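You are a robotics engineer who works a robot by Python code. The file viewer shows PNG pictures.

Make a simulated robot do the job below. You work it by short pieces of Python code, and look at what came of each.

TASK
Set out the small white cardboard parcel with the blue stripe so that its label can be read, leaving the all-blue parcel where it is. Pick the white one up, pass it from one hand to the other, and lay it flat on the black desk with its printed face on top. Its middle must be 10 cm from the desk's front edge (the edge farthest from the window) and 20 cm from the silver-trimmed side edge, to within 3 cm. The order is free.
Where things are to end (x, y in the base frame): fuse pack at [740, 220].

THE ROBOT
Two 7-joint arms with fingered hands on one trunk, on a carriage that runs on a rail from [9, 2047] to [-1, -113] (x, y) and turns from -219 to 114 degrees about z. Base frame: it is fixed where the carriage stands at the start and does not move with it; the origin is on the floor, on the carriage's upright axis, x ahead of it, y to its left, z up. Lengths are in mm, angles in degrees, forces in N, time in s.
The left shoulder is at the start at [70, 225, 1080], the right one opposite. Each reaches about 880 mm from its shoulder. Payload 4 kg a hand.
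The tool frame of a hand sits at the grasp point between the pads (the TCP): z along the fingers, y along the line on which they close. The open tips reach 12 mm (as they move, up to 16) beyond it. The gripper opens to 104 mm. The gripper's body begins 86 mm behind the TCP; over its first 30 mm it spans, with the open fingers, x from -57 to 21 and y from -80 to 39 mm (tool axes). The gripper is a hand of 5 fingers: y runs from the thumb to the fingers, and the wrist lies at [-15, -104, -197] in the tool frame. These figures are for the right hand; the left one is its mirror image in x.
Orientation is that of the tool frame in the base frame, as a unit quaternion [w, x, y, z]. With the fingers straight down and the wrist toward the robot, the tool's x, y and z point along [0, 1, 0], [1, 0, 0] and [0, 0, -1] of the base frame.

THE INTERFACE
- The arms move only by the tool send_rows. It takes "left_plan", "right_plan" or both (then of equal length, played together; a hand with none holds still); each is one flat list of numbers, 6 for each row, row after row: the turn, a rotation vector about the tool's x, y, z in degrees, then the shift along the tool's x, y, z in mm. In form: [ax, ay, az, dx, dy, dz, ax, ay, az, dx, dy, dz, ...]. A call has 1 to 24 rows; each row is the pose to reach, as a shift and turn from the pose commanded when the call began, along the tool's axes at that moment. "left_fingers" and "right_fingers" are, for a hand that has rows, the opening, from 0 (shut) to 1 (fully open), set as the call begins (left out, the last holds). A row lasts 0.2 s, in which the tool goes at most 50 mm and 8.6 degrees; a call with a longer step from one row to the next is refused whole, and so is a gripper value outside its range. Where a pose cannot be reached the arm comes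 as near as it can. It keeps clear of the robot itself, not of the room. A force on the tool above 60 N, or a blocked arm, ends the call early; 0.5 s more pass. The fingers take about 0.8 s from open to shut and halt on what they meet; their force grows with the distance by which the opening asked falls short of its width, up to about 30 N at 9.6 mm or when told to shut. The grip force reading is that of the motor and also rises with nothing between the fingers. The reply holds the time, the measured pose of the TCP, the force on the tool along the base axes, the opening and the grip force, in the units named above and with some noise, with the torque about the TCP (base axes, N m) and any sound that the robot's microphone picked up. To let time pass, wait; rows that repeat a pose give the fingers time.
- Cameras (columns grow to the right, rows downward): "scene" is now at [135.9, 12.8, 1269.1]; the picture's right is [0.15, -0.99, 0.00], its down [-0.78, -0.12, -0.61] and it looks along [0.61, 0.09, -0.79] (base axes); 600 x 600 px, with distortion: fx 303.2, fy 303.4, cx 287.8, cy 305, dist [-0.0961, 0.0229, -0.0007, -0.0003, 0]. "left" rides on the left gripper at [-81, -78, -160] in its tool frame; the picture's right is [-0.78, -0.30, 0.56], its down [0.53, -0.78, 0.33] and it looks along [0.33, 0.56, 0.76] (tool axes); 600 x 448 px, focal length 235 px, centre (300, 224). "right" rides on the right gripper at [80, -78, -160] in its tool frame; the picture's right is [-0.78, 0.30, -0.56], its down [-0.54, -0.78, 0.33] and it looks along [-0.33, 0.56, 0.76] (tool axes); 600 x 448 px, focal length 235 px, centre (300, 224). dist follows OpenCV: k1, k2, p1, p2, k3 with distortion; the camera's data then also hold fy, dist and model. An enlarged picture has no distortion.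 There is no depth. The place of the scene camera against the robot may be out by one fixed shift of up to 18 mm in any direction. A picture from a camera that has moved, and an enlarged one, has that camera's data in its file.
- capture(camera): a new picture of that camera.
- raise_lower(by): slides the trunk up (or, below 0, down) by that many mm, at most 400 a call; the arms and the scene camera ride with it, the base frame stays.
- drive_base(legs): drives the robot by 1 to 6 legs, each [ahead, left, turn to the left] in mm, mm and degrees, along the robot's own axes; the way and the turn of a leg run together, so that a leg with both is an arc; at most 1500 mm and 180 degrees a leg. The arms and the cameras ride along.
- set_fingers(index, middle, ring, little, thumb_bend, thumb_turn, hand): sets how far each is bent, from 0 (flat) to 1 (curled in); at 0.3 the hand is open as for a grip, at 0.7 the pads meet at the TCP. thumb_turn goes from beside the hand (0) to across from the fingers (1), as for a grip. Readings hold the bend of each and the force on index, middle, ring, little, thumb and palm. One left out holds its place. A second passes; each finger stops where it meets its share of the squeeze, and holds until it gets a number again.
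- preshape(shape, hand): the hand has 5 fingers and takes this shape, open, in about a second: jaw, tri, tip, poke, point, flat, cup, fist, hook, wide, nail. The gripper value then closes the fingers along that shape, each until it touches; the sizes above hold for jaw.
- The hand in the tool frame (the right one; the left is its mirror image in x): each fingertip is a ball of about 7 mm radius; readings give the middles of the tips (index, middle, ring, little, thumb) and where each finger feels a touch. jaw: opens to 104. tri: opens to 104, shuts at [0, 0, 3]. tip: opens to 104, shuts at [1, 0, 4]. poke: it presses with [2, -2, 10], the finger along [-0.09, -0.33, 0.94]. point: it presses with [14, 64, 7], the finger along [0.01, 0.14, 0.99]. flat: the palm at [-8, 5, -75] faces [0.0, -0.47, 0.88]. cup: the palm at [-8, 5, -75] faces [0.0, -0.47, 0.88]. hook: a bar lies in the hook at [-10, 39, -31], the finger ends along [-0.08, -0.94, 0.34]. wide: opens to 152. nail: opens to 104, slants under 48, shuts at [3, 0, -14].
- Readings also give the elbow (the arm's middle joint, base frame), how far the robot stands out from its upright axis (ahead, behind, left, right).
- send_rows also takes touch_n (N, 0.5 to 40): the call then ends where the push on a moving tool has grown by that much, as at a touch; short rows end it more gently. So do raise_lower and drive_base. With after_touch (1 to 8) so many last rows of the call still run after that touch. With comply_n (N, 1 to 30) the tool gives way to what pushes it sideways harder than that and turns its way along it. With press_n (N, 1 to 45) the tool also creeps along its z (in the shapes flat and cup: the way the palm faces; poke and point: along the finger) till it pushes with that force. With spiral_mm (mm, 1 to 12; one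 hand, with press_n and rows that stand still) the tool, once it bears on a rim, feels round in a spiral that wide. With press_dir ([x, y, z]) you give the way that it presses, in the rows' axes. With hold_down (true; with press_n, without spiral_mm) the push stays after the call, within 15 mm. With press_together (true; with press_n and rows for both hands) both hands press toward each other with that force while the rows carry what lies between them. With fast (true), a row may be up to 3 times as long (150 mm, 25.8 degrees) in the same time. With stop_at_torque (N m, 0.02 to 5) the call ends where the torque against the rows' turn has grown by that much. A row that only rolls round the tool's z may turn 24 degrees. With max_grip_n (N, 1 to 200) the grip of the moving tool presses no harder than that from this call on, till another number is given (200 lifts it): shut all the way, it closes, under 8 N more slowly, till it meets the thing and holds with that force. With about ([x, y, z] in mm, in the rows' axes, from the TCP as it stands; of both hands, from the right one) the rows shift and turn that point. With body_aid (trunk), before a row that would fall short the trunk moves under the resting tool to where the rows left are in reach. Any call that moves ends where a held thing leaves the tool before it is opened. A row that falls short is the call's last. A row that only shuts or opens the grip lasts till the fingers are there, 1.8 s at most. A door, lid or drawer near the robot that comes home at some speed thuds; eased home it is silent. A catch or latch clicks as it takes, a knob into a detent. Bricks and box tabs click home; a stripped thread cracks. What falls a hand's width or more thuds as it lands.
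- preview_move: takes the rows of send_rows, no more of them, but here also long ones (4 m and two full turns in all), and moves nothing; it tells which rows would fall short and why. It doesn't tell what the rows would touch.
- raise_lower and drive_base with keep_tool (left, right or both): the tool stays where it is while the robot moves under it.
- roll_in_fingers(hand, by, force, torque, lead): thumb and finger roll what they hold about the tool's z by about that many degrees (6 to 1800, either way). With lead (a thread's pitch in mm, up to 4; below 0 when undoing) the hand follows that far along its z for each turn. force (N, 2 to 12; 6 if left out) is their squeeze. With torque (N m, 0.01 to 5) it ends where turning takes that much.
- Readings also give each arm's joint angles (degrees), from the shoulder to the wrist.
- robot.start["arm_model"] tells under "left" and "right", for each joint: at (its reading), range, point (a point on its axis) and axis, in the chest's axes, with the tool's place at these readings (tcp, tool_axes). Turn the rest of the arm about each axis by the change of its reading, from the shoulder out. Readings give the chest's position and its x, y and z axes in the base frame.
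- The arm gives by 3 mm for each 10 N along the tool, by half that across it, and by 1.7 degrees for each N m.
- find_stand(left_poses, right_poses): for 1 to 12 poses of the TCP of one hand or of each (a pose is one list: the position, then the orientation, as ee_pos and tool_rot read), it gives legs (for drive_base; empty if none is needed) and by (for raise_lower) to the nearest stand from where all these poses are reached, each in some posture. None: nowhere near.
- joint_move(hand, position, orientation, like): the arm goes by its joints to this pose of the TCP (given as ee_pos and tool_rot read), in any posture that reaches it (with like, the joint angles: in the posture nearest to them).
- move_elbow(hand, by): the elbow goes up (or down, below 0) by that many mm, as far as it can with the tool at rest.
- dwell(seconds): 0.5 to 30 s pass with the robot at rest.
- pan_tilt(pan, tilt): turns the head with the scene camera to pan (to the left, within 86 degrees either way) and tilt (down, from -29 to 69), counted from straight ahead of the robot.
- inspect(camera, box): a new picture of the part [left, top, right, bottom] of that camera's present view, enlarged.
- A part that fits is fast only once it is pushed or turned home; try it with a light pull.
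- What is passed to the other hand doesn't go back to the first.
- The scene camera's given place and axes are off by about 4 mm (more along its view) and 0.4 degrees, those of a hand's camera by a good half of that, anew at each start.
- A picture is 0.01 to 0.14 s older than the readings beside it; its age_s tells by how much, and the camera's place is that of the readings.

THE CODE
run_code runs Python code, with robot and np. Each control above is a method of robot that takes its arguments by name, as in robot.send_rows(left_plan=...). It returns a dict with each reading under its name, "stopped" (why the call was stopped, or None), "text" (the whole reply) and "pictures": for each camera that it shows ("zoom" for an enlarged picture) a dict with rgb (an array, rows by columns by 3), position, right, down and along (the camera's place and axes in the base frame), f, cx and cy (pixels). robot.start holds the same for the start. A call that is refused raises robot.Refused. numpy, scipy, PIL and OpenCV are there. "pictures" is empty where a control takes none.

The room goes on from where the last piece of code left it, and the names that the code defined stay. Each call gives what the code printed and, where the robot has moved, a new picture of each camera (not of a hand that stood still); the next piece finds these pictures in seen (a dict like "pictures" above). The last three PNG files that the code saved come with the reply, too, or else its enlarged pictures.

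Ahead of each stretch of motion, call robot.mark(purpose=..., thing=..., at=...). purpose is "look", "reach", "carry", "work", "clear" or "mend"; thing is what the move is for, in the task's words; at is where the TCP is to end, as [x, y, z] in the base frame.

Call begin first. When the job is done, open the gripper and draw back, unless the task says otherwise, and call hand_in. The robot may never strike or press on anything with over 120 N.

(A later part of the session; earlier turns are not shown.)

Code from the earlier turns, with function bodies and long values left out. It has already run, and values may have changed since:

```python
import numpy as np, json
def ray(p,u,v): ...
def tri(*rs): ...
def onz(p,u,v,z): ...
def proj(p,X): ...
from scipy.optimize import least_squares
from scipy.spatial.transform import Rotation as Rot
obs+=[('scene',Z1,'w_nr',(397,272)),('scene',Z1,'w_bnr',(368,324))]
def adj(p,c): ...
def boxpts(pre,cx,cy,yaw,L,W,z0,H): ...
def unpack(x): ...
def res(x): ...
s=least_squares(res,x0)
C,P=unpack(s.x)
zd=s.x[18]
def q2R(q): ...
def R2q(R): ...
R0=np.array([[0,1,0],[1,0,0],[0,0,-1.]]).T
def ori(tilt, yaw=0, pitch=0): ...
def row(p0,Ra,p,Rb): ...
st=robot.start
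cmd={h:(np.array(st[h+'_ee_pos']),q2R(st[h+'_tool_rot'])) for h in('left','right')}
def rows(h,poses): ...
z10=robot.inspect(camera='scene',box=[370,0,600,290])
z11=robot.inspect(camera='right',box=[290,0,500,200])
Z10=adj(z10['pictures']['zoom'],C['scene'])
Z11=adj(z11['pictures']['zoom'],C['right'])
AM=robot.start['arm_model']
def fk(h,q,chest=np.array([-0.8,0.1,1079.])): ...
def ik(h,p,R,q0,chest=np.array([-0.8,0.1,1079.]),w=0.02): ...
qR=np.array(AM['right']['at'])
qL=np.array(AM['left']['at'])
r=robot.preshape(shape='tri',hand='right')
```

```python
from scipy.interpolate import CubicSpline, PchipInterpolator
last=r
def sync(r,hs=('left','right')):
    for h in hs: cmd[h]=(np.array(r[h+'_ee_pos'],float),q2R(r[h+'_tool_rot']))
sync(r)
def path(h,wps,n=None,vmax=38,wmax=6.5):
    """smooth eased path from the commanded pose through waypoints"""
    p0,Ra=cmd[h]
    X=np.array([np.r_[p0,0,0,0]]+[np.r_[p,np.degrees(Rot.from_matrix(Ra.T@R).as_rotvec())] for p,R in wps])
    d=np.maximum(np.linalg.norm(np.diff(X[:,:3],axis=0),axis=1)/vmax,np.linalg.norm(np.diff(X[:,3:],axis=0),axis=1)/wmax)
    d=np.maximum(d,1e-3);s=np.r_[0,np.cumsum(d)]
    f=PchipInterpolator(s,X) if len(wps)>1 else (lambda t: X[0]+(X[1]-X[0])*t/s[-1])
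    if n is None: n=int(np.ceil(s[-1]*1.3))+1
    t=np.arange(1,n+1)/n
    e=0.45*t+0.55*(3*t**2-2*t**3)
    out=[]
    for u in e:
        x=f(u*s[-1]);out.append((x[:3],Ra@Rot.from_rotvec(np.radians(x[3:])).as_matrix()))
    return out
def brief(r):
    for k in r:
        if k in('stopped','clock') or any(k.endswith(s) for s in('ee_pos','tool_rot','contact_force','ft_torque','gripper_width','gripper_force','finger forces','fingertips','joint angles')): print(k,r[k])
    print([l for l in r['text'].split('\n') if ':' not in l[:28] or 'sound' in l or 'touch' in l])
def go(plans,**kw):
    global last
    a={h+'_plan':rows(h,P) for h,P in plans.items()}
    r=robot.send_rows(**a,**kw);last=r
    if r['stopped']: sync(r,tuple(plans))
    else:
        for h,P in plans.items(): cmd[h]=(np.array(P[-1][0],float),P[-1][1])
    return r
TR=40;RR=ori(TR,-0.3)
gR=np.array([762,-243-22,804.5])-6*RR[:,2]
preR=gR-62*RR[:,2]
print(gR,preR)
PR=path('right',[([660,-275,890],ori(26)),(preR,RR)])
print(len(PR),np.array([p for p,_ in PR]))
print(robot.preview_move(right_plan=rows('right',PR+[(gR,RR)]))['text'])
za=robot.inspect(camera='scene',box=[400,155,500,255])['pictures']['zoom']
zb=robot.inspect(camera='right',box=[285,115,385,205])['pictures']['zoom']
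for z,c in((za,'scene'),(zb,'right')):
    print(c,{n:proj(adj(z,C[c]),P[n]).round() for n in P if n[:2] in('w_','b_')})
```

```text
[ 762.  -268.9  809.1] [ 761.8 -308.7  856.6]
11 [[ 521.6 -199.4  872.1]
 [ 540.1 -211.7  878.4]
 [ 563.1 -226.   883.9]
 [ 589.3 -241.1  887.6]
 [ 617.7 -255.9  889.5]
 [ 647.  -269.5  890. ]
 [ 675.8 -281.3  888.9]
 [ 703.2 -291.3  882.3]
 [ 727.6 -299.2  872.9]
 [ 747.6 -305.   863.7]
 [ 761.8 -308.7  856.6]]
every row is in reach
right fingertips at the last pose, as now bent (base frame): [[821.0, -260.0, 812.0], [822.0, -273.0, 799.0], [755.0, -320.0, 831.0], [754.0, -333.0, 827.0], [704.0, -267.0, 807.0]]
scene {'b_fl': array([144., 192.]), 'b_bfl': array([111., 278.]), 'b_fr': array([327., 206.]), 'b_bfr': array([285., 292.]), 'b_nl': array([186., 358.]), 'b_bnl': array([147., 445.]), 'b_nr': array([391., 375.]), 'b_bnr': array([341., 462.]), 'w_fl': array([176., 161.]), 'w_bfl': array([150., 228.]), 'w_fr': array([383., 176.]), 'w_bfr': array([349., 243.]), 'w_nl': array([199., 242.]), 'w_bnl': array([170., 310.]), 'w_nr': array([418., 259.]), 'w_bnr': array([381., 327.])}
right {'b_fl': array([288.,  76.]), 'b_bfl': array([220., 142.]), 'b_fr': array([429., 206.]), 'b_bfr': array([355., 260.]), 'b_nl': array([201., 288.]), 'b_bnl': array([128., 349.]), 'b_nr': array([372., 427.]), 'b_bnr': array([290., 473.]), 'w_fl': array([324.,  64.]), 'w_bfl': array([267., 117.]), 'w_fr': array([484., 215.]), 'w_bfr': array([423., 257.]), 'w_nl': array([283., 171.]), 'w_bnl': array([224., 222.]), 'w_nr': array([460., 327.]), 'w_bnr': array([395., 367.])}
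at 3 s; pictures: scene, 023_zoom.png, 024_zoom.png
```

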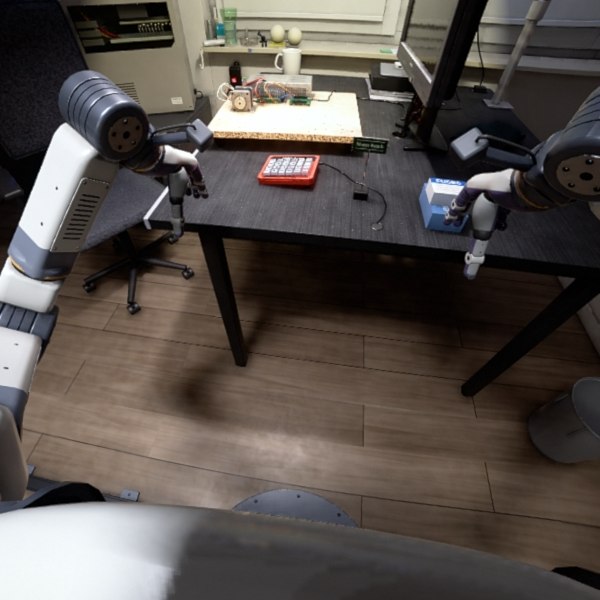

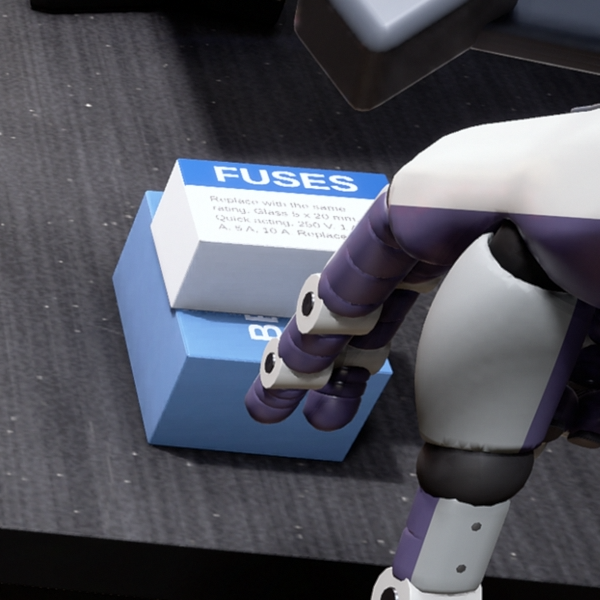

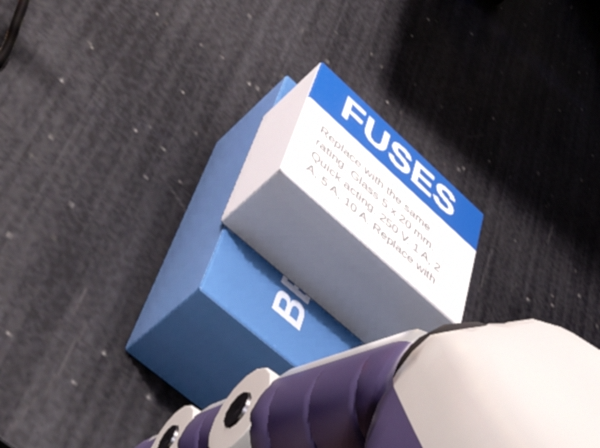

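```python
obs+=[('scene',za,n,uv) for n,uv in {'w_fl':(178,159),'w_nl':(200,241),'w_bnl':(171,308),'b_nl':(187,356),'b_bnl':(148,443),'b_bnr':(342,461),'b_fl':(146,191)}.items()]
obs+=[('right',zb,n,uv) for n,uv in {'w_fl':(322,62),'w_fr':(484,214),'w_nl':(281,169),'w_bnl':(222,221),'b_nl':(199,287),'b_bnl':(126,349),'b_fl':(286,75)}.items()]
robot.mark(purpose='reach',thing='small white cardboard parcel with the blue stripe',at=[float(v) for v in gR])
r=go({'right':PR},right_fingers=0.9)
brief(r)
zc=robot.inspect(camera='right',box=[220,130,400,310])['pictures']['zoom']
zd_=robot.inspect(camera='scene',box=[400,135,510,245])['pictures']['zoom']
for z,c in((zd_,'scene'),(zc,'right')):
    print(c,{n:proj(adj(z,C[c]),P[n]).round() for n in P if n[:2] in('w_','b_')})
```

```text
stopped None
clock 5.9
left_ee_pos [564.4, 256.8, 835.9]
left_tool_rot [0.0, 0.707, 0.707, 0.0]
left_contact_force [0.1, 0.5, 0.1]
left_ft_torque [-0.03, 0.0, -0.02]
left_gripper_width 103.7
left_gripper_force 0.1
left_finger forces [0.0, 0.1, 0.0, 0.0, 0.1, 0.1]
left_fingertips [[-6.2, 57.9, 3.1], [11.0, 59.1, 4.9], [27.7, 59.9, -1.0], [43.1, 56.5, -19.0], [-0.1, -59.4, 1.6]]
left_joint angles [55.0, 40.6, -25.8, 112.1, 46.1, -106.2, 35.0]
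right_ee_pos [760.5, -307.1, 855.9]
right_tool_rot [-0.243, 0.664, 0.664, 0.243]
right_contact_force [0.5, -0.2, -0.1]
right_ft_torque [-0.01, 0.02, 0.01]
right_gripper_width 92.3
right_gripper_force 0.1
right_finger forces [0.0, 0.0, 0.0, 0.0, 0.1, 0.0]
right_fingertips [[8.7, 53.4, 4.6], [-9.2, 54.4, 4.2], [-25.0, -6.2, -54.4], [-35.3, -7.4, -62.0], [0.1, -54.9, 3.4]]
right_joint angles [77.1, 34.4, -37.5, 42.6, -96.0, 71.2, -170.5]
["right joints allow a turn about the tool's z of: [60.0, 0.0]", 'trunk travel left (down, up): [-445.0, 495.0]']
scene {'b_fl': array([128., 283.]), 'b_bfl': array([ 99., 360.]), 'b_fr': array([293., 295.]), 'b_bfr': array([255., 372.]), 'b_nl': array([166., 431.]), 'b_bnl': array([131., 510.]), 'b_nr': array([350., 446.]), 'b_bnr': array([306., 525.]), 'w_fl': array([157., 254.]), 'w_bfl': array([134., 315.]), 'w_fr': array([343., 268.]), 'w_bfr': array([313., 328.]), 'w_nl': array([178., 327.]), 'w_bnl': array([152., 388.]), 'w_nr': array([375., 343.]), 'w_bnr': array([341., 404.])}
right {'b_fl': array([122., 256.]), 'b_bfl': array([142., 296.]), 'b_fr': array([258., 287.]), 'b_bfr': array([266., 327.]), 'b_nl': array([-11., 491.]), 'b_bnl': array([ 31., 514.]), 'b_nr': array([156., 552.]), 'b_bnr': array([179., 568.]), 'w_fl': array([ 73., 268.]), 'w_bfl': array([ 94., 301.]), 'w_fr': array([237., 308.]), 'w_bfr': array([245., 340.]), 'w_nl': array([ -3., 390.]), 'w_bnl': array([ 28., 416.]), 'w_nr': array([181., 448.]), 'w_bnr': array([196., 471.])}
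at 6 s; pictures: scene, right, 027_zoom.png, 028_zoom.png
```

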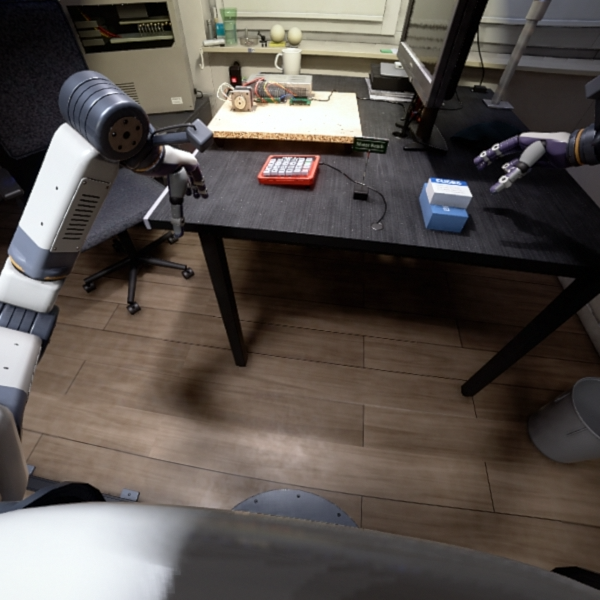

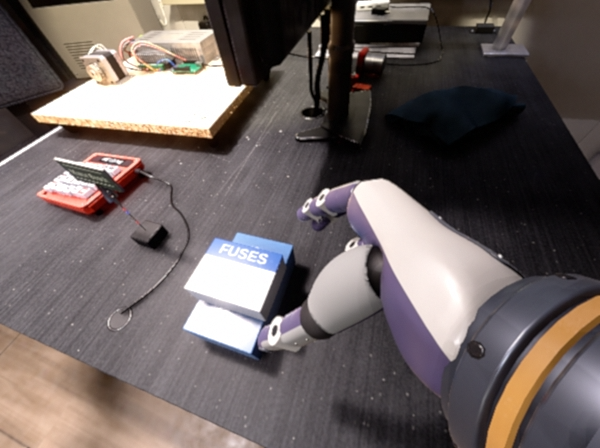

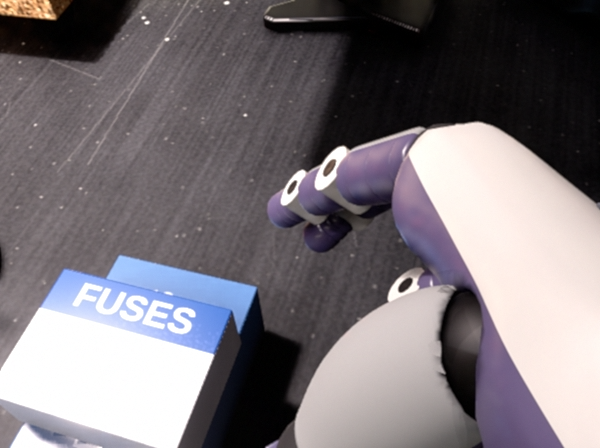

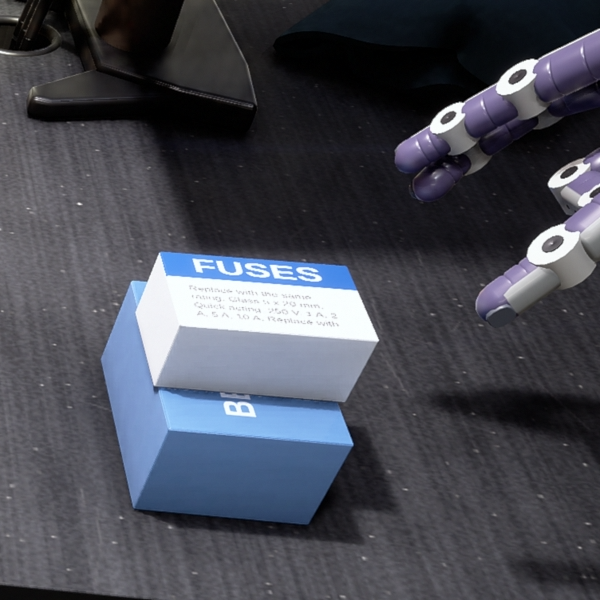

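```python
ze=robot.inspect(camera='right',box=[165,220,325,370])['pictures']['zoom']
print({n:proj(adj(ze,C['right']),P[n]).round() for n in P if n[:2] in('w_','b_')})
```

```text
{'b_fl': array([280.,  38.]), 'b_bfl': array([305.,  87.]), 'b_fr': array([444.,  76.]), 'b_bfr': array([453., 124.]), 'b_nl': array([121., 320.]), 'b_bnl': array([171., 347.]), 'b_nr': array([322., 394.]), 'b_bnr': array([349., 413.]), 'w_fl': array([221.,  53.]), 'w_bfl': array([246.,  92.]), 'w_fr': array([418., 101.]), 'w_bfr': array([428., 139.]), 'w_nl': array([131., 199.]), 'w_bnl': array([168., 231.]), 'w_nr': array([351., 269.]), 'w_bnr': array([369., 296.])}
at 6 s; pictures: 030_zoom.png
```

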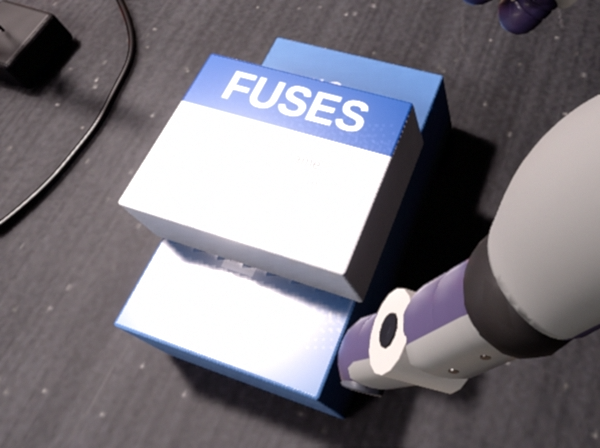

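```python
obs+=[('right',ze,n,uv) for n,uv in {'w_fl':(211,54),'w_fr':(411,103),'w_nl':(118,203),'w_nr':(343,274),'w_bnr':(362,302),'b_fl':(277,38),'b_fr':(442,76),'b_nl':(114,324),'b_nr':(318,398)}.items()]
obs+=[('scene',zd_,n,uv) for n,uv in {'w_fr':(346,266),'w_nr':(378,341),'w_bnr':(344,403),'b_nr':(353,445),'b_bnr':(308,524)}.items()]
s=least_squares(res,s.x);C,P=unpack(s.x)
cov=np.linalg.inv(s.jac.T@s.jac);sd=np.sqrt(np.diag(cov))
print(s.cost,C);print('desk',s.x[18],sd[18]);print('blue',s.x[19:25],sd[19:25]);print('white',s.x[25:31],sd[25:31])
zd=s.x[18];W=s.x[25:31];wc=np.array([W[0],W[1],zd+s.x[24]+W[5]/2]);print(wc)
RR=ori(39,W[2])
gR=wc+np.array([0,-22,1])-6*RR[:,2]
sync(last,('right',))
PG=path('right',[(gR,RR)],n=5)
print(gR,robot.preview_move(right_plan=rows('right',PG))['text'])
```

```text
38.61116192600714 {'scene': array([-3.2,  4.2, 15.3,  0.1, -0.1, -0.1]), 'left': array([-0.4, -0.4, -0.4, -0. ,  0.2, -0.2]), 'right': array([ 0.5,  0.2, -0.2,  0.1, -0. ,  0.2])}
desk 749.6674519010754 1.6343698150593955
blue [ 758.8 -241.5   -0.2  119.2   74.8   40.9] [1.6 1.7 0.1 0.4 0.2 0.3]
white [ 759.3 -241.8   -0.2   59.4   79.4   29.6] [1.6 1.7 0.1 0.3 0.2 0.2]
[ 759.3 -241.8  805.3]
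[ 759.3 -267.6  811. ] every row is in reach
right fingertips at the last pose, as now bent (base frame): [[816.0, -260.0, 813.0], [816.0, -274.0, 802.0], [755.0, -323.0, 838.0], [754.0, -336.0, 837.0], [707.0, -267.0, 808.0]]
at 6 s; pictures: scene
```

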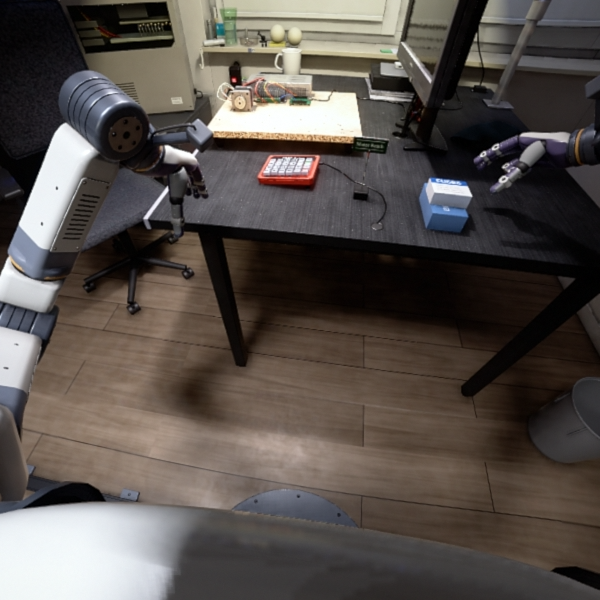

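```python
r=go({'right':PG},right_fingers=0.8)
brief(r)
zf=robot.inspect(camera='scene',box=[410,145,520,245])['pictures']['zoom']
zg=robot.inspect(camera='right',box=[200,160,380,340])['pictures']['zoom']
```

```text
stopped None
clock 7.2
left_ee_pos [564.7, 257.8, 836.4]
left_tool_rot [0.0, 0.707, 0.707, 0.0]
left_contact_force [0.3, 0.6, 0.4]
left_ft_torque [0.02, 0.0, 0.02]
left_gripper_width 103.7
left_gripper_force 0.1
left_finger forces [0.1, 0.1, 0.0, 0.0, 0.0, 0.0]
left_fingertips [[-6.2, 57.9, 3.1], [11.0, 59.1, 4.9], [27.7, 59.9, -1.0], [43.1, 56.5, -19.0], [-0.1, -59.4, 1.6]]
left_joint angles [54.9, 40.6, -25.8, 112.1, 46.1, -106.2, 35.0]
right_ee_pos [761.2, -266.3, 810.4]
right_tool_rot [-0.234, 0.669, 0.664, 0.237]
right_contact_force [0.3, 1.1, -0.7]
right_ft_torque [-0.02, -0.02, -0.02]
right_gripper_width 82.9
right_gripper_force 0.0
right_finger forces [0.0, 0.0, 0.1, 0.0, 0.0, 0.1]
right_fingertips [[8.0, 49.0, 4.5], [-7.9, 48.4, 4.6], [-25.0, -6.2, -54.4], [-35.3, -7.4, -62.0], [0.8, -49.3, 3.4]]
right_joint angles [70.4, 34.3, -39.4, 51.6, -98.4, 65.2, -164.5]
["right joints allow a turn about the tool's z of: [70.0, 0.0]", 'trunk travel left (down, up): [-445.0, 495.0]']
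at 7 s; pictures: scene, right, 034_zoom.png, 035_zoom.png
```

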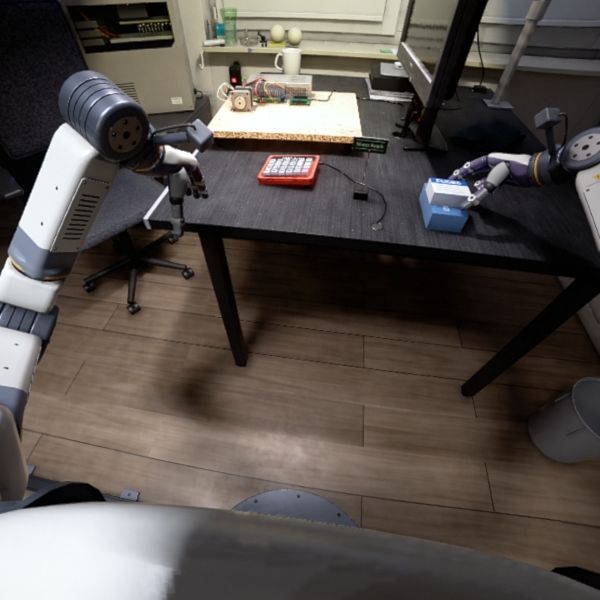

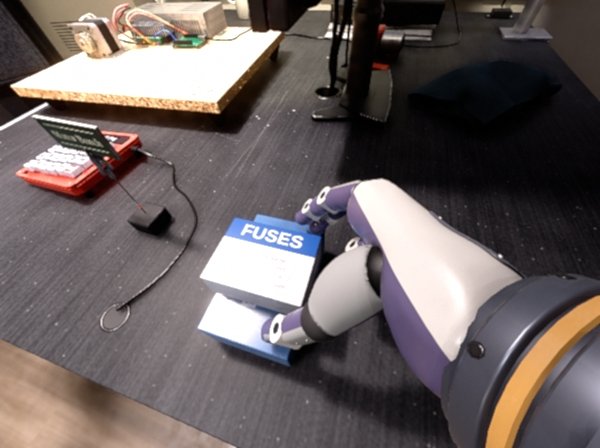

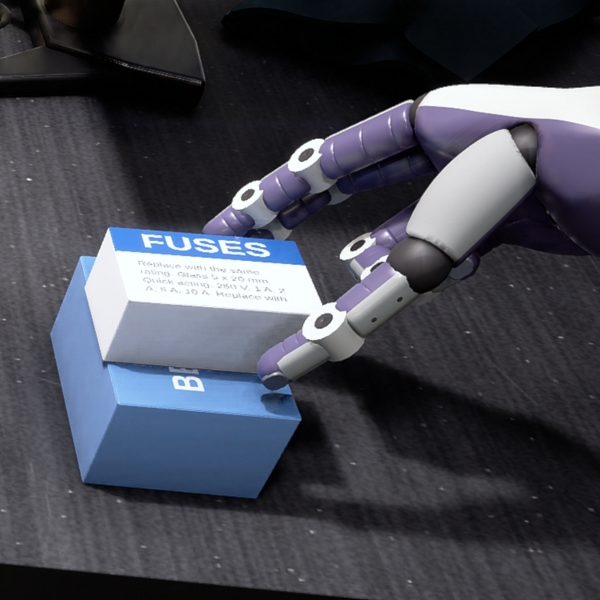

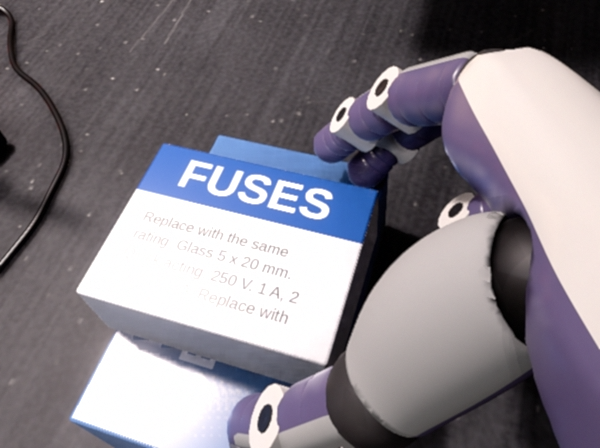

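```python
r=go({'right':[cmd['right']]},right_fingers=0.0,max_grip_n=10)
brief(r);print([l for l in r['text'].split('\n') if l.startswith('right')])
zf=robot.inspect(camera='scene',box=[410,145,520,245])['pictures']['zoom']
zg=robot.inspect(camera='right',box=[200,160,380,340])['pictures']['zoom']
```

```text
stopped None
clock 9.2
left_ee_pos [564.7, 257.7, 836.4]
left_tool_rot [0.0, 0.707, 0.707, 0.0]
left_contact_force [0.5, -1.1, -0.1]
left_ft_torque [0.02, -0.03, 0.02]
left_gripper_width 103.7
left_gripper_force 0.1
left_finger forces [0.1, 0.0, 0.0, 0.0, 0.0, 0.0]
left_fingertips [[-6.2, 57.9, 3.1], [11.0, 59.1, 4.9], [27.7, 59.9, -1.0], [43.1, 56.5, -19.0], [-0.1, -59.4, 1.6]]
left_joint angles [54.9, 40.6, -25.8, 112.1, 46.1, -106.2, 35.0]
right_ee_pos [761.2, -266.7, 810.3]
right_tool_rot [-0.234, 0.669, 0.664, 0.238]
right_contact_force [0.4, 0.0, -0.8]
right_ft_torque [0.0, 0.0, 0.0]
right_gripper_width 54.0
right_gripper_force 9.9
right_finger forces [5.0, 4.8, 0.0, 0.0, 9.8, 0.0]
right_fingertips [[9.2, 32.2, 3.4], [-8.1, 34.2, 3.7], [-25.0, -7.2, -60.9], [-35.9, -6.0, -65.7], [-0.3, -36.6, 3.1]]
right_joint angles [70.4, 34.3, -39.4, 51.6, -98.4, 65.2, -164.5]
['right_touch: [[8.9, 28.0, 3.7], [-8.8, 28.8, 4.1], -, -, [0.1, -30.4, 2.9]]', "right joints allow a turn about the tool's z of: [70.0, 0.0]", 'trunk travel left (down, up): [-445.0, 495.0]']
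['right_ee_pos: [761.2, -266.7, 810.3]', 'right_tool_rot: [-0.234, 0.669, 0.664, 0.238]', 'right_contact_force: [0.4, 0.0, -0.8]', 'right_mean force: [0.03, -0.04, 0.02]', 'right_ft_torque: [0.0, 0.0, 0.0]', 'right_gripper_width: 54.0', 'right_gripper_force: 9.9', 'right_shape: tri', 'right_bend: [0.5, 0.5, 0.99, 1.0, 0.5, 1.0]', 'right_finger forces: [5.0, 4.8, 0.0, 0.0, 9.8, 0.0]', 'right_fingertips: [[9.2, 32.2, 3.4], [-8.1, 34.2, 3.7], [-25.0, -7.2, -60.9], [-35.9, -6.0, -65.7], [-0.3, -36.6, 3.1]]', 'right_touch: [[8.9, 28.0, 3.7], [-8.8, 28.8, 4.1], -, -, [0.1, -30.4, 2.9]]', 'right_joint angles: [70.4, 34.3, -39.4, 51.6, -98.4, 65.2, -164.5]', 'right_elbow: [346.7, -407.2, 867.1]', "right joints allow a turn about the tool's z of: [70.0, 0.0]"]
at 9 s; pictures: scene, right, 038_zoom.png, 039_zoom.png
```

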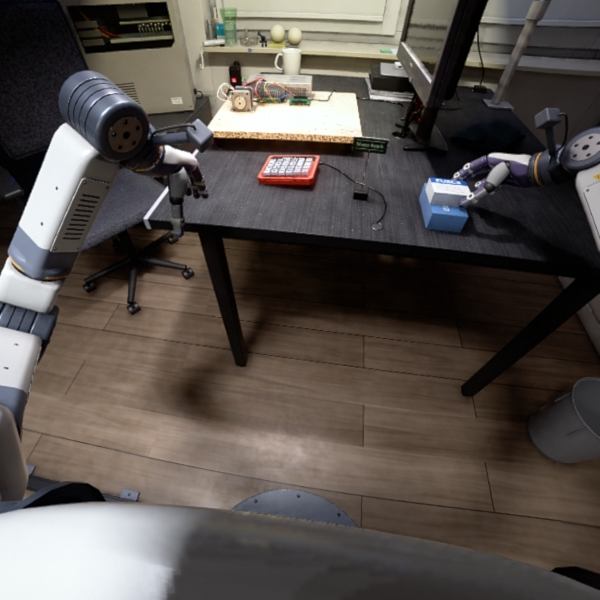

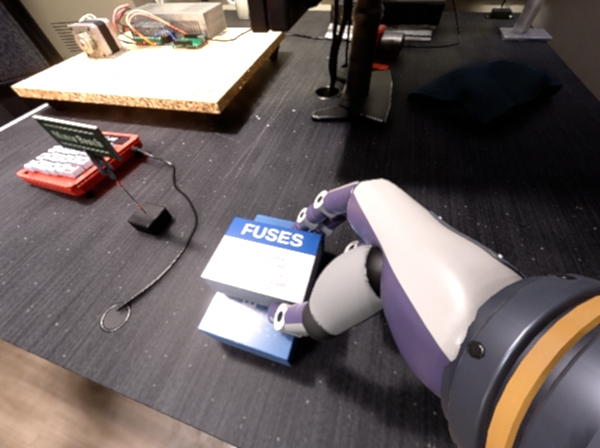

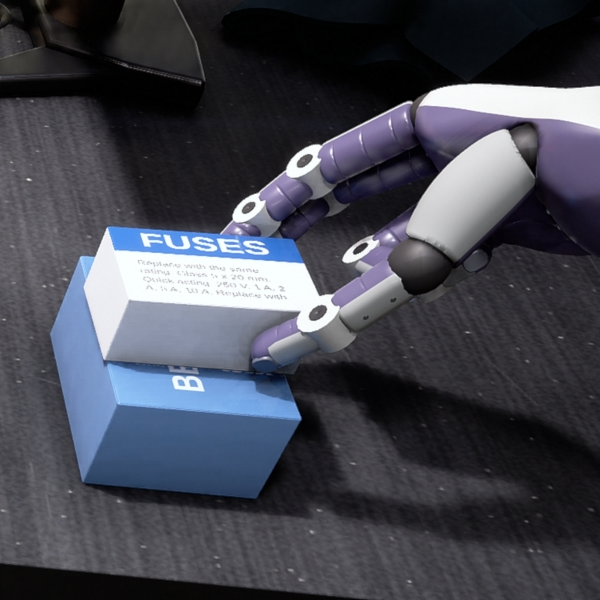

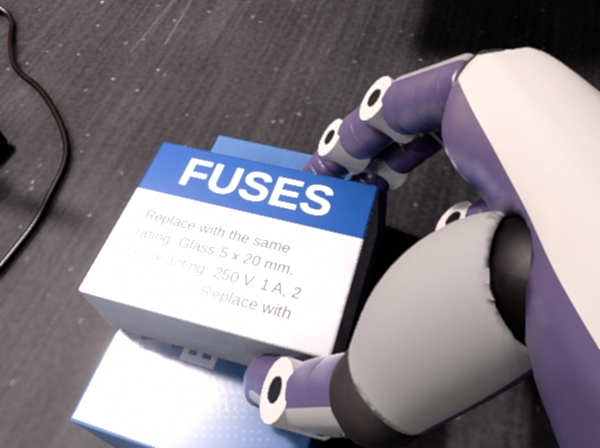

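```python
sync(last)
pR,RRm=cmd['right']
wc_now=wc+np.array([1.0,0,0])
offR=RRm.T@(wc_now-pR)   # parcel centre in the right tool frame
HC=np.array([700,60,885.])
RH=ori(39,0)
hR=HC-RH@offR
TL=37;RL=ori(-TL,0)
gL=HC+np.array([0,22,1.5])-3.5*RL[:,2]
preL=gL-60*RL[:,2]
print(offR,hR,gL,preL)
PR=path('right',[(pR+[-2,0,32],RRm),([715,-190,888],RH),(hR,RH)],n=16,vmax=32)
PL=path('left',[([640,215,915],ori(-20)),(preL,RL)],n=16)
print(np.c_[np.array([p for p,_ in PR]),np.array([p for p,_ in PL])])
print(robot.preview_move(right_plan=rows('right',PR+[PR[-1]]*2+[(hR-70*RH[:,2],RH)]*2),left_plan=rows('left',PL+[(gL,RL)]*3+[([740,244,770],RL)]))['text'])
ch=np.array(last['chest position'])
print(ik('right',hR,RH,np.array(last['right_joint angles']),ch),ik('left',gL,RL,np.array(last['left_joint angles']),ch),ik('left',np.array([740,244,770]),RL,np.array(last['left_joint angles']),ch))
```

```text
[16.2 -1.2 19.5] [701.2  35.1 890. ] [700.   84.1 889.3] [700.  120.2 937.2]
[[ 760.8 -266.7  824.1  570.3  256.5  843.6]
 [ 759.5 -266.7  839.7  577.6  254.4  852.9]
 [ 755.2 -263.2  853.1  586.2  251.1  863.7]
 [ 744.  -248.7  867.2  596.   246.5  875.4]
 [ 729.  -225.2  879.7  606.5  240.5  887.1]
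 [ 716.9 -198.4  887.3  617.4  233.1  898.1]
 [ 712.9 -173.9  888.3  628.4  224.8  907.5]
 [ 709.9 -148.6  888.8  639.3  215.7  914.6]
 [ 707.4 -122.3  889.2  649.8  205.3  920.1]
 [ 705.3  -95.5  889.4  659.7  193.   925.1]
 [ 703.7  -68.9  889.6  669.   179.5  929.3]
 [ 702.6  -43.1  889.8  677.5  165.6  932.7]
 [ 701.8  -19.   889.9  684.9  151.9  935. ]
 [ 701.4    2.7  889.9  691.2  139.3  936.4]
 [ 701.2   21.   889.9  696.3  128.5  937.1]
 [ 701.2   35.1  890.   700.   120.2  937.2]]
every row is in reach
left fingertips at the last pose, as now bent (base frame): [[798.0, 238.0, 771.0], [799.0, 251.0, 760.0], [800.0, 267.0, 753.0], [797.0, 290.0, 759.0], [681.0, 243.0, 768.0]]
right fingertips at the last pose, as now bent (base frame): [[735.0, -1.0, 947.0], [736.0, -14.0, 936.0], [696.0, -68.0, 976.0], [696.0, -81.0, 974.0], [665.0, -9.0, 942.0]]
(array([  74.9,   14.5,  -48. ,   75.4, -123.9,   69.8, -119.5]), np.float64(0.010878193640118957), array([ 395.7, -294.9,  876.7])) (array([ 64.2,  15.3, -22.1,  79.8,  48.6, -85.2,  42.4]), np.float64(0.005918013886894502), array([376. , 307.9, 823.6])) (array([ 56.4,  25. , -14.1,  62.5,  58.4, -74.7,  15.8]), np.float64(0.012457585176412826), array([339.8, 365.1, 795. ]))
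at 9 s; pictures: scene
```

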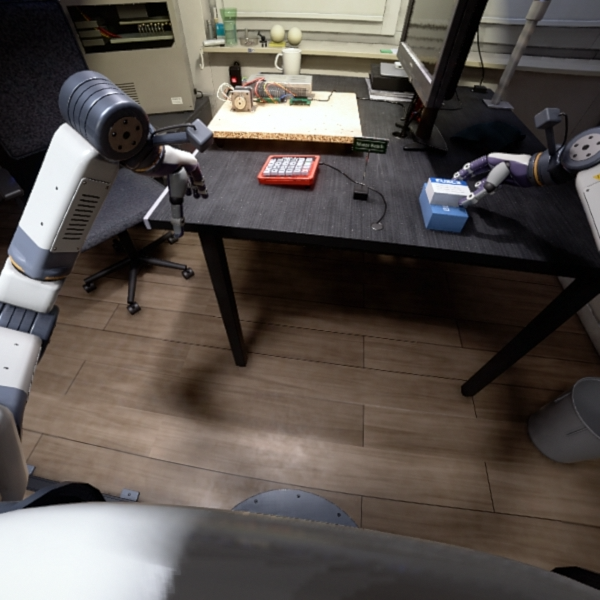

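```python
robot.mark(purpose='reach',thing='small white cardboard parcel with the blue stripe',at=[float(v) for v in gL])
r=robot.preshape(shape='tri',hand='left')
robot.mark(purpose='carry',thing='small white cardboard parcel with the blue stripe',at=[float(v) for v in hR])
r=go({'right':PR,'left':PL},left_fingers=0.85)
brief(r)
S=adj(r['pictures']['scene'],C['scene']) if 'scene' in r['pictures'] else None
zh=robot.inspect(camera='scene',box=[230,70,380,200])['pictures']['zoom']
zi=robot.inspect(camera='left',box=[240,180,440,380])['pictures']['zoom']
zj=robot.inspect(camera='right',box=[180,160,360,340])['pictures']['zoom']
```

```text
stopped None
clock 13.8
left_ee_pos [701.7, 119.5, 938.4]
left_tool_rot [0.224, 0.67, 0.671, -0.224]
left_contact_force [0.3, 0.9, 0.0]
left_ft_torque [-0.03, 0.01, 0.01]
left_gripper_width 90.8
left_gripper_force 0.0
left_finger forces [0.1, 0.0, 0.1, 0.0, 0.1, 0.0]
left_fingertips [[-8.7, 52.3, 5.3], [8.8, 51.3, 3.8], [25.3, -7.1, -55.2], [35.6, -7.9, -61.9], [-0.3, -52.0, 2.6]]
left_joint angles [70.3, 18.6, -21.7, 76.3, 53.2, -88.1, 40.9]
right_ee_pos [701.7, 33.5, 891.4]
right_tool_rot [-0.235, 0.667, 0.666, 0.235]
right_contact_force [0.7, -0.4, -0.1]
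right_ft_torque [0.02, 0.0, 0.0]
right_gripper_width 53.7
right_gripper_force 10.1
right_finger forces [4.8, 4.9, 0.0, 0.1, 9.6, 0.0]
right_fingertips [[8.2, 32.7, 4.2], [-8.4, 33.5, 4.1], [-24.9, -5.3, -65.1], [-37.2, -5.2, -71.0], [-0.3, -36.6, 3.1]]
right_joint angles [76.4, 15.8, -51.1, 75.2, -121.8, 67.9, -118.5]
['right_touch: [[8.0, 28.2, 4.4], [-8.3, 29.5, 4.6], -, -, [0.1, -31.0, 3.3]]', "left joints allow a turn about the tool's z of: [90.0, -90.0]", "right joints allow a turn about the tool's z of: [80.0, -30.0]", 'trunk travel left (down, up): [-445.0, 495.0]']
at 14 s; pictures: scene, right, left, 045_zoom.png, 046_zoom.png, 047_zoom.png
```

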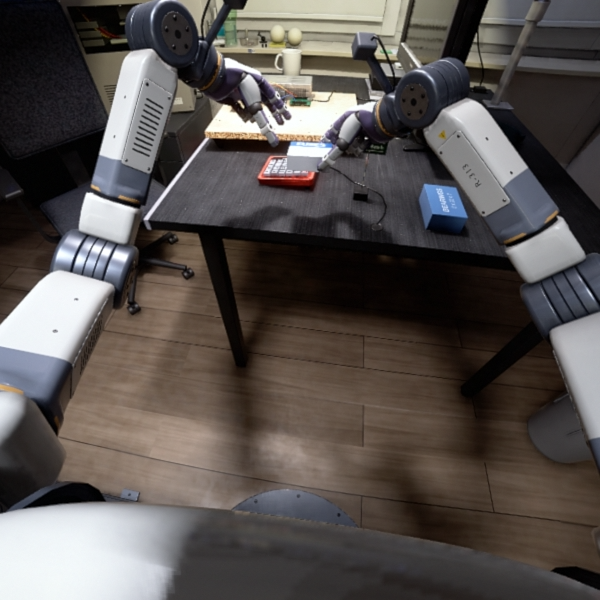

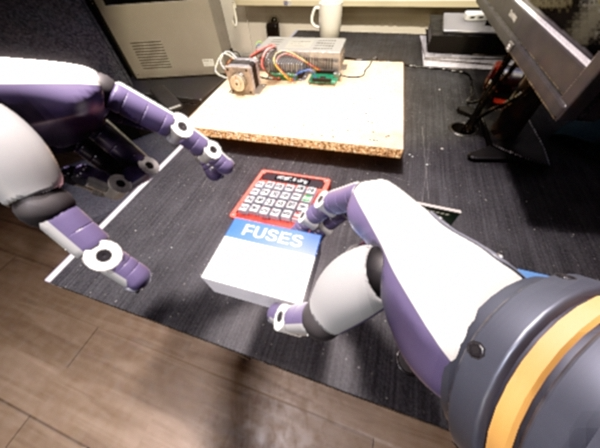

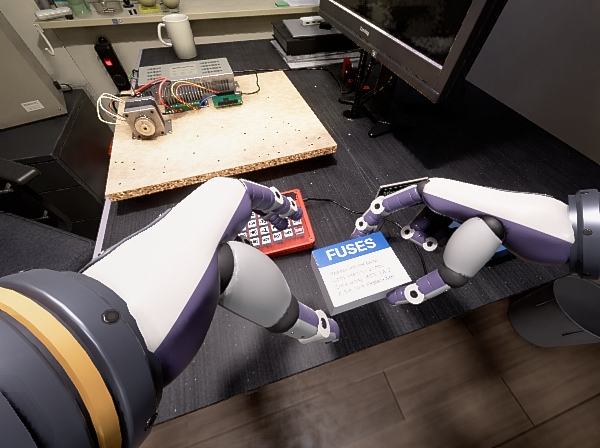

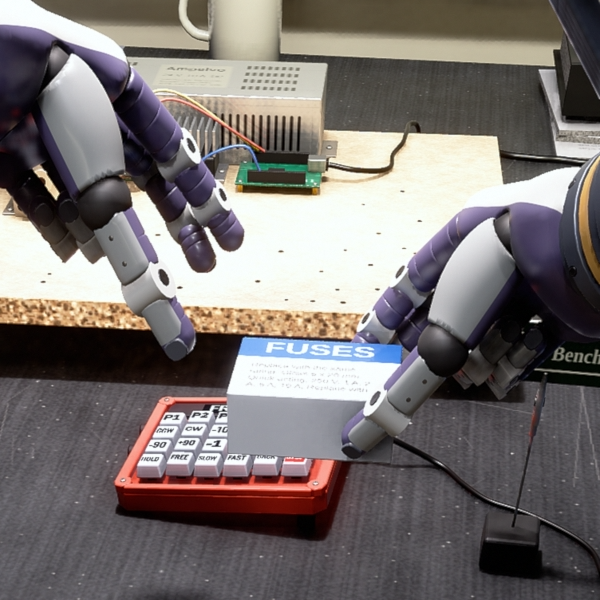

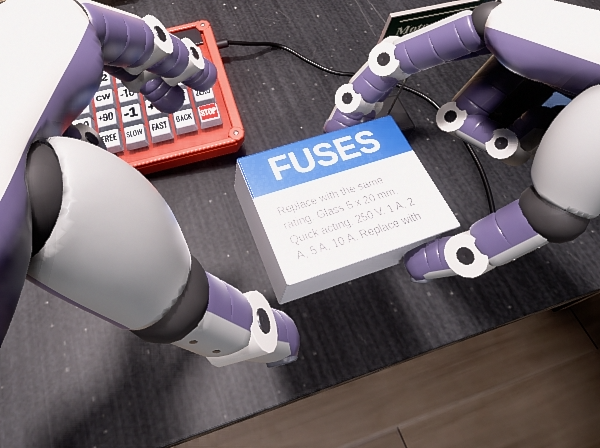

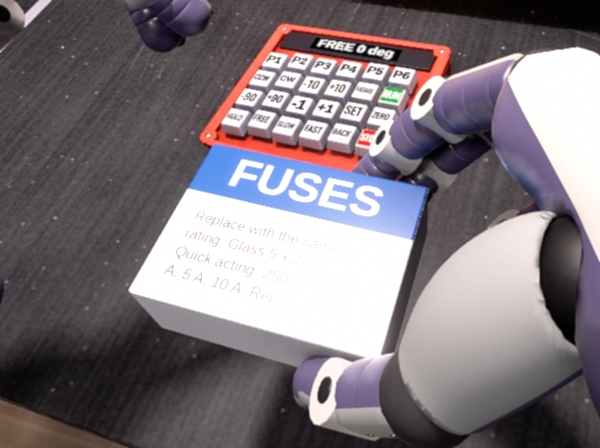

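```python
DIM=np.array([59.4,79.4,29.6])
CN={'fl':(1,1,1),'fr':(1,-1,1),'nl':(-1,1,1),'nr':(-1,-1,1),'bfl':(1,1,-1),'bfr':(1,-1,-1),'bnl':(-1,1,-1),'bnr':(-1,-1,-1)}
def fitbox(ob,c0):
    def f(x):
        R=Rot.from_rotvec(np.radians(x[3:])).as_matrix()
        return np.concatenate([proj(p,x[:3]+R@(np.array(CN[n])*DIM/2))-uv for p,d in ob for n,uv in d.items()])
    s=least_squares(f,np.r_[c0,0,0,0]);return s.x,np.abs(s.fun).max()
oL=(zi,{'fl':(238,158),'fr':(390,115),'nr':(459,226),'nl':(287,287),'bnl':(279,304)})
oR=(zj,{'fl':(212,145),'fr':(427,187),'nl':(128,290),'bnl':(162,328)})
oS=(adj(zh,C['scene']),{'fl':(243,337),'fr':(401,344),'nl':(227,393),'bnl':(228,454),'bnr':(392,463)})
for ob in([oL],[oR],[oS],[oL,oR],[oL,oR,oS]): print(fitbox(ob,HC))
print(np.array(last['right_ee_pos'])+q2R(last['right_tool_rot'])@offR)
```

```text
(array([703. ,  60.6, 886.6,  -0.6,  -1.8,   1.3]), np.float64(1.1334472278827548))
(array([699.7,  58.9, 887.6,  -0.6,   1.5,   1.3]), np.float64(1.084557848821703))
(array([700.2,  58.4, 888. ,  -0.6,   0.1,   1.2]), np.float64(0.7522205847635064))
(array([701.6,  60.3, 885.5,  -0.5,   0.6,   1.2]), np.float64(4.565296666115927))
(array([701.4,  59.8, 886.7,  -0.6,   0.4,   1.2]), np.float64(4.456085866094611))
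[700.6  58.4 886.4]
at 14 s; pictures: none, as the robot has not moved
```

```python
sync(last)
pc=np.array([702.0,60,886.5])
RL=ori(-TL,1.2)
gL=pc+Rot.from_euler('z',1.2,degrees=True).apply([1.2,22,1.5])-3.7*RL[:,2]
PG=path('left',[(gL,RL)],n=5)
print(gL,robot.preview_move(left_plan=rows('left',PG))['text'].split('\n')[0])
robot.mark(purpose='reach',thing='small white cardboard parcel with the blue stripe',at=[float(v) for v in gL])
r=go({'left':PG},left_fingers=0.78)
brief(r)
zh=robot.inspect(camera='scene',box=[250,90,370,200])['pictures']['zoom']
zi=robot.inspect(camera='left',box=[230,160,430,360])['pictures']['zoom']
zj=robot.inspect(camera='right',box=[160,160,360,340])['pictures']['zoom']
```

```text
[702.7  84.2 891. ] every row is in reach
stopped None
clock 15.3
left_ee_pos [700.0, 85.2, 887.9]
left_tool_rot [0.226, 0.664, 0.678, -0.22]
left_contact_force [0.4, 0.6, 0.1]
left_ft_torque [-0.01, 0.01, 0.0]
left_gripper_width 80.1
left_gripper_force 0.2
left_finger forces [0.0, 0.0, 0.0, 0.1, 0.0, 0.0]
left_fingertips [[-7.6, 48.1, 4.1], [9.6, 47.7, 4.4], [25.3, -7.1, -55.2], [37.1, -8.4, -61.3], [-0.5, -48.6, 3.3]]
left_joint angles [65.0, 17.2, -25.1, 80.1, 49.9, -83.4, 44.8]
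right_ee_pos [701.8, 33.3, 891.6]
right_tool_rot [-0.235, 0.667, 0.666, 0.236]
right_contact_force [-0.6, 0.7, -0.4]
right_ft_torque [-0.01, 0.01, -0.01]
right_gripper_width 53.7
right_gripper_force 9.9
right_finger forces [4.7, 5.0, 0.0, 0.0, 9.6, 0.0]
right_fingertips [[8.2, 32.7, 4.2], [-8.4, 33.5, 4.1], [-24.9, -5.3, -65.1], [-37.2, -5.2, -71.0], [-0.3, -36.6, 3.1]]
right_joint angles [76.7, 15.8, -51.0, 75.1, -121.6, 68.1, -118.6]
['right_touch: [[8.3, 27.2, 3.9], [-8.0, 29.1, 4.1], -, -, [-0.7, -31.3, 2.6]]', "left joints allow a turn about the tool's z of: [90.0, -90.0]", 'trunk travel left (down, up): [-445.0, 495.0]']
at 15 s; pictures: scene, left, 051_zoom.png, 052_zoom.png, 053_zoom.png
```

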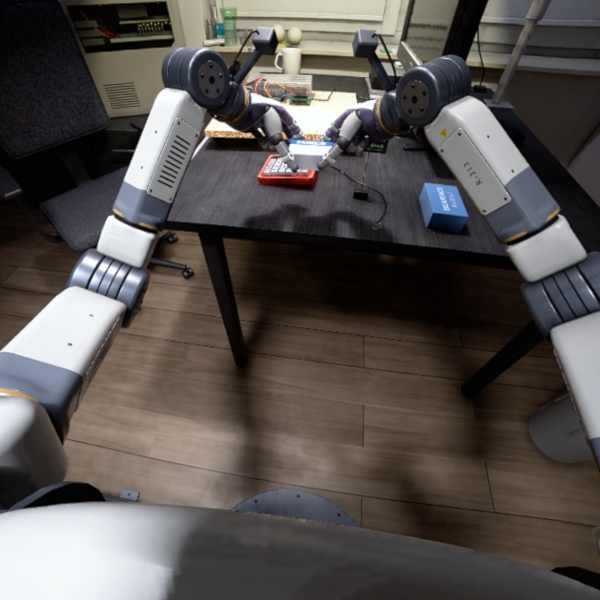

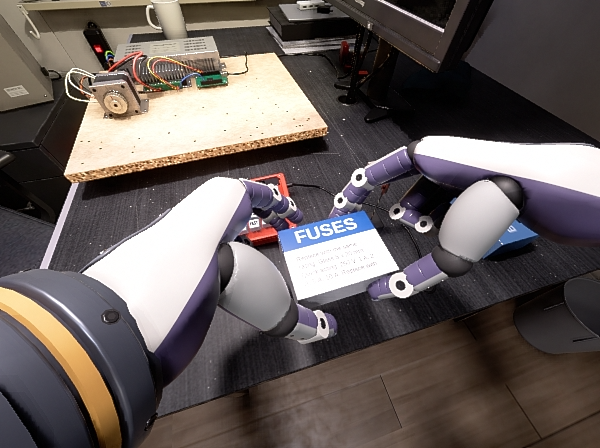

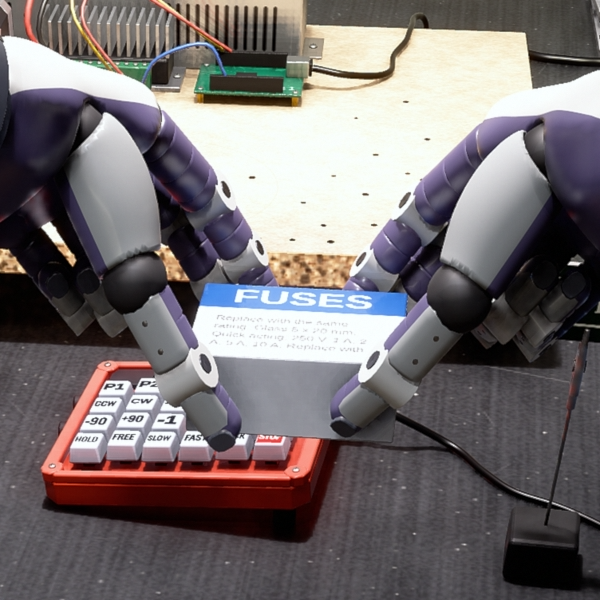

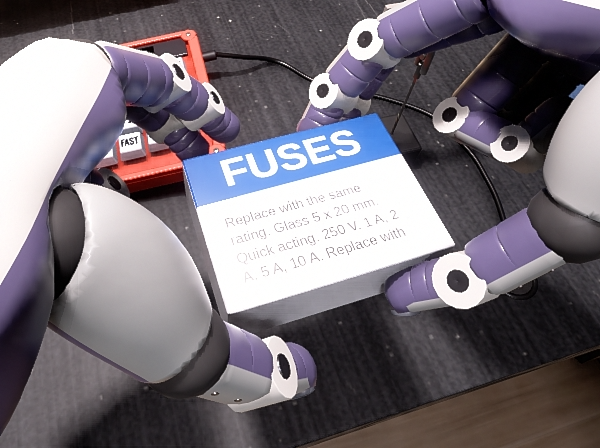

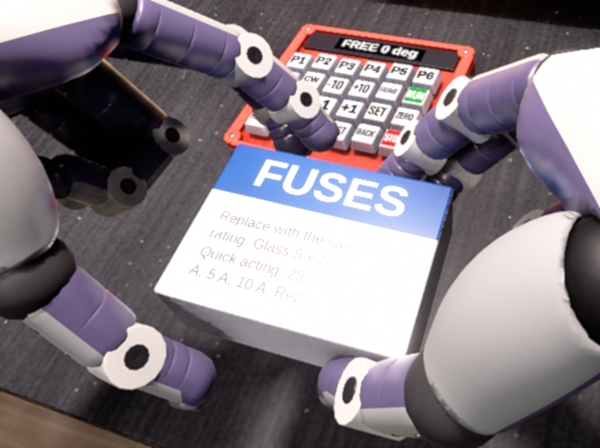

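```python
sync(last,('left',))
gL2=gL+np.array([0,0,0.5])
r=go({'left':[(gL2,RL)]},left_fingers=0.68)
print(r['left_ee_pos'],r['left_finger forces'],r['stopped'])
e=np.array(r['left_ee_pos'])-gL2
if not r['stopped'] and np.abs(e).max()<2.5:
    r=go({'left':[cmd['left']]},left_fingers=0.0,max_grip_n=10)
brief(r)
zh=robot.inspect(camera='scene',box=[250,90,370,200])['pictures']['zoom']
zi=robot.inspect(camera='left',box=[230,160,430,360])['pictures']['zoom']
```

```text
[704.1, 82.8, 891.9] [3.1, 3.0, 0.0, 0.0, 9.9, 0.0] None
stopped None
clock 17.5
left_ee_pos [705.2, 84.5, 890.4]
left_tool_rot [0.229, 0.664, 0.676, -0.222]
left_contact_force [-0.3, 0.0, -0.6]
left_ft_torque [0.01, 0.01, 0.0]
left_gripper_width 53.5
left_gripper_force 9.7
left_finger forces [3.9, 3.3, 0.0, 0.0, 7.5, 0.0]
left_fingertips [[-9.3, 31.9, 4.2], [9.2, 30.6, 4.2], [25.0, -6.8, -56.7], [35.7, -7.4, -63.8], [0.5, -39.9, 3.0]]
left_joint angles [65.5, 16.8, -24.9, 79.1, 50.0, -83.1, 44.5]
right_ee_pos [701.1, 32.6, 891.6]
right_tool_rot [-0.236, 0.667, 0.666, 0.236]
right_contact_force [0.2, -0.7, -1.0]
right_ft_torque [0.02, -0.04, 0.04]
right_gripper_width 53.4
right_gripper_force 10.3
right_finger forces [4.3, 5.4, 0.0, 0.1, 9.4, 0.0]
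right_fingertips [[9.1, 33.6, 3.7], [-8.6, 33.7, 4.5], [-24.7, -3.7, -65.8], [-37.2, -5.2, -71.0], [-0.2, -36.6, 3.3]]
right_joint angles [76.7, 15.8, -51.0, 75.1, -121.6, 68.0, -118.6]
['left_touch: [[-8.3, 25.1, 4.2], [9.6, 26.0, 4.2], -, -, [0.2, -33.7, 3.1]]', 'right_touch: [[9.4, 29.1, 4.0], [-9.0, 28.9, 4.3], -, -, [0.7, -30.8, 3.3]]', "left joints allow a turn about the tool's z of: [90.0, -90.0]", 'trunk travel left (down, up): [-445.0, 495.0]']
at 18 s; pictures: scene, left, 057_zoom.png, 058_zoom.png
```

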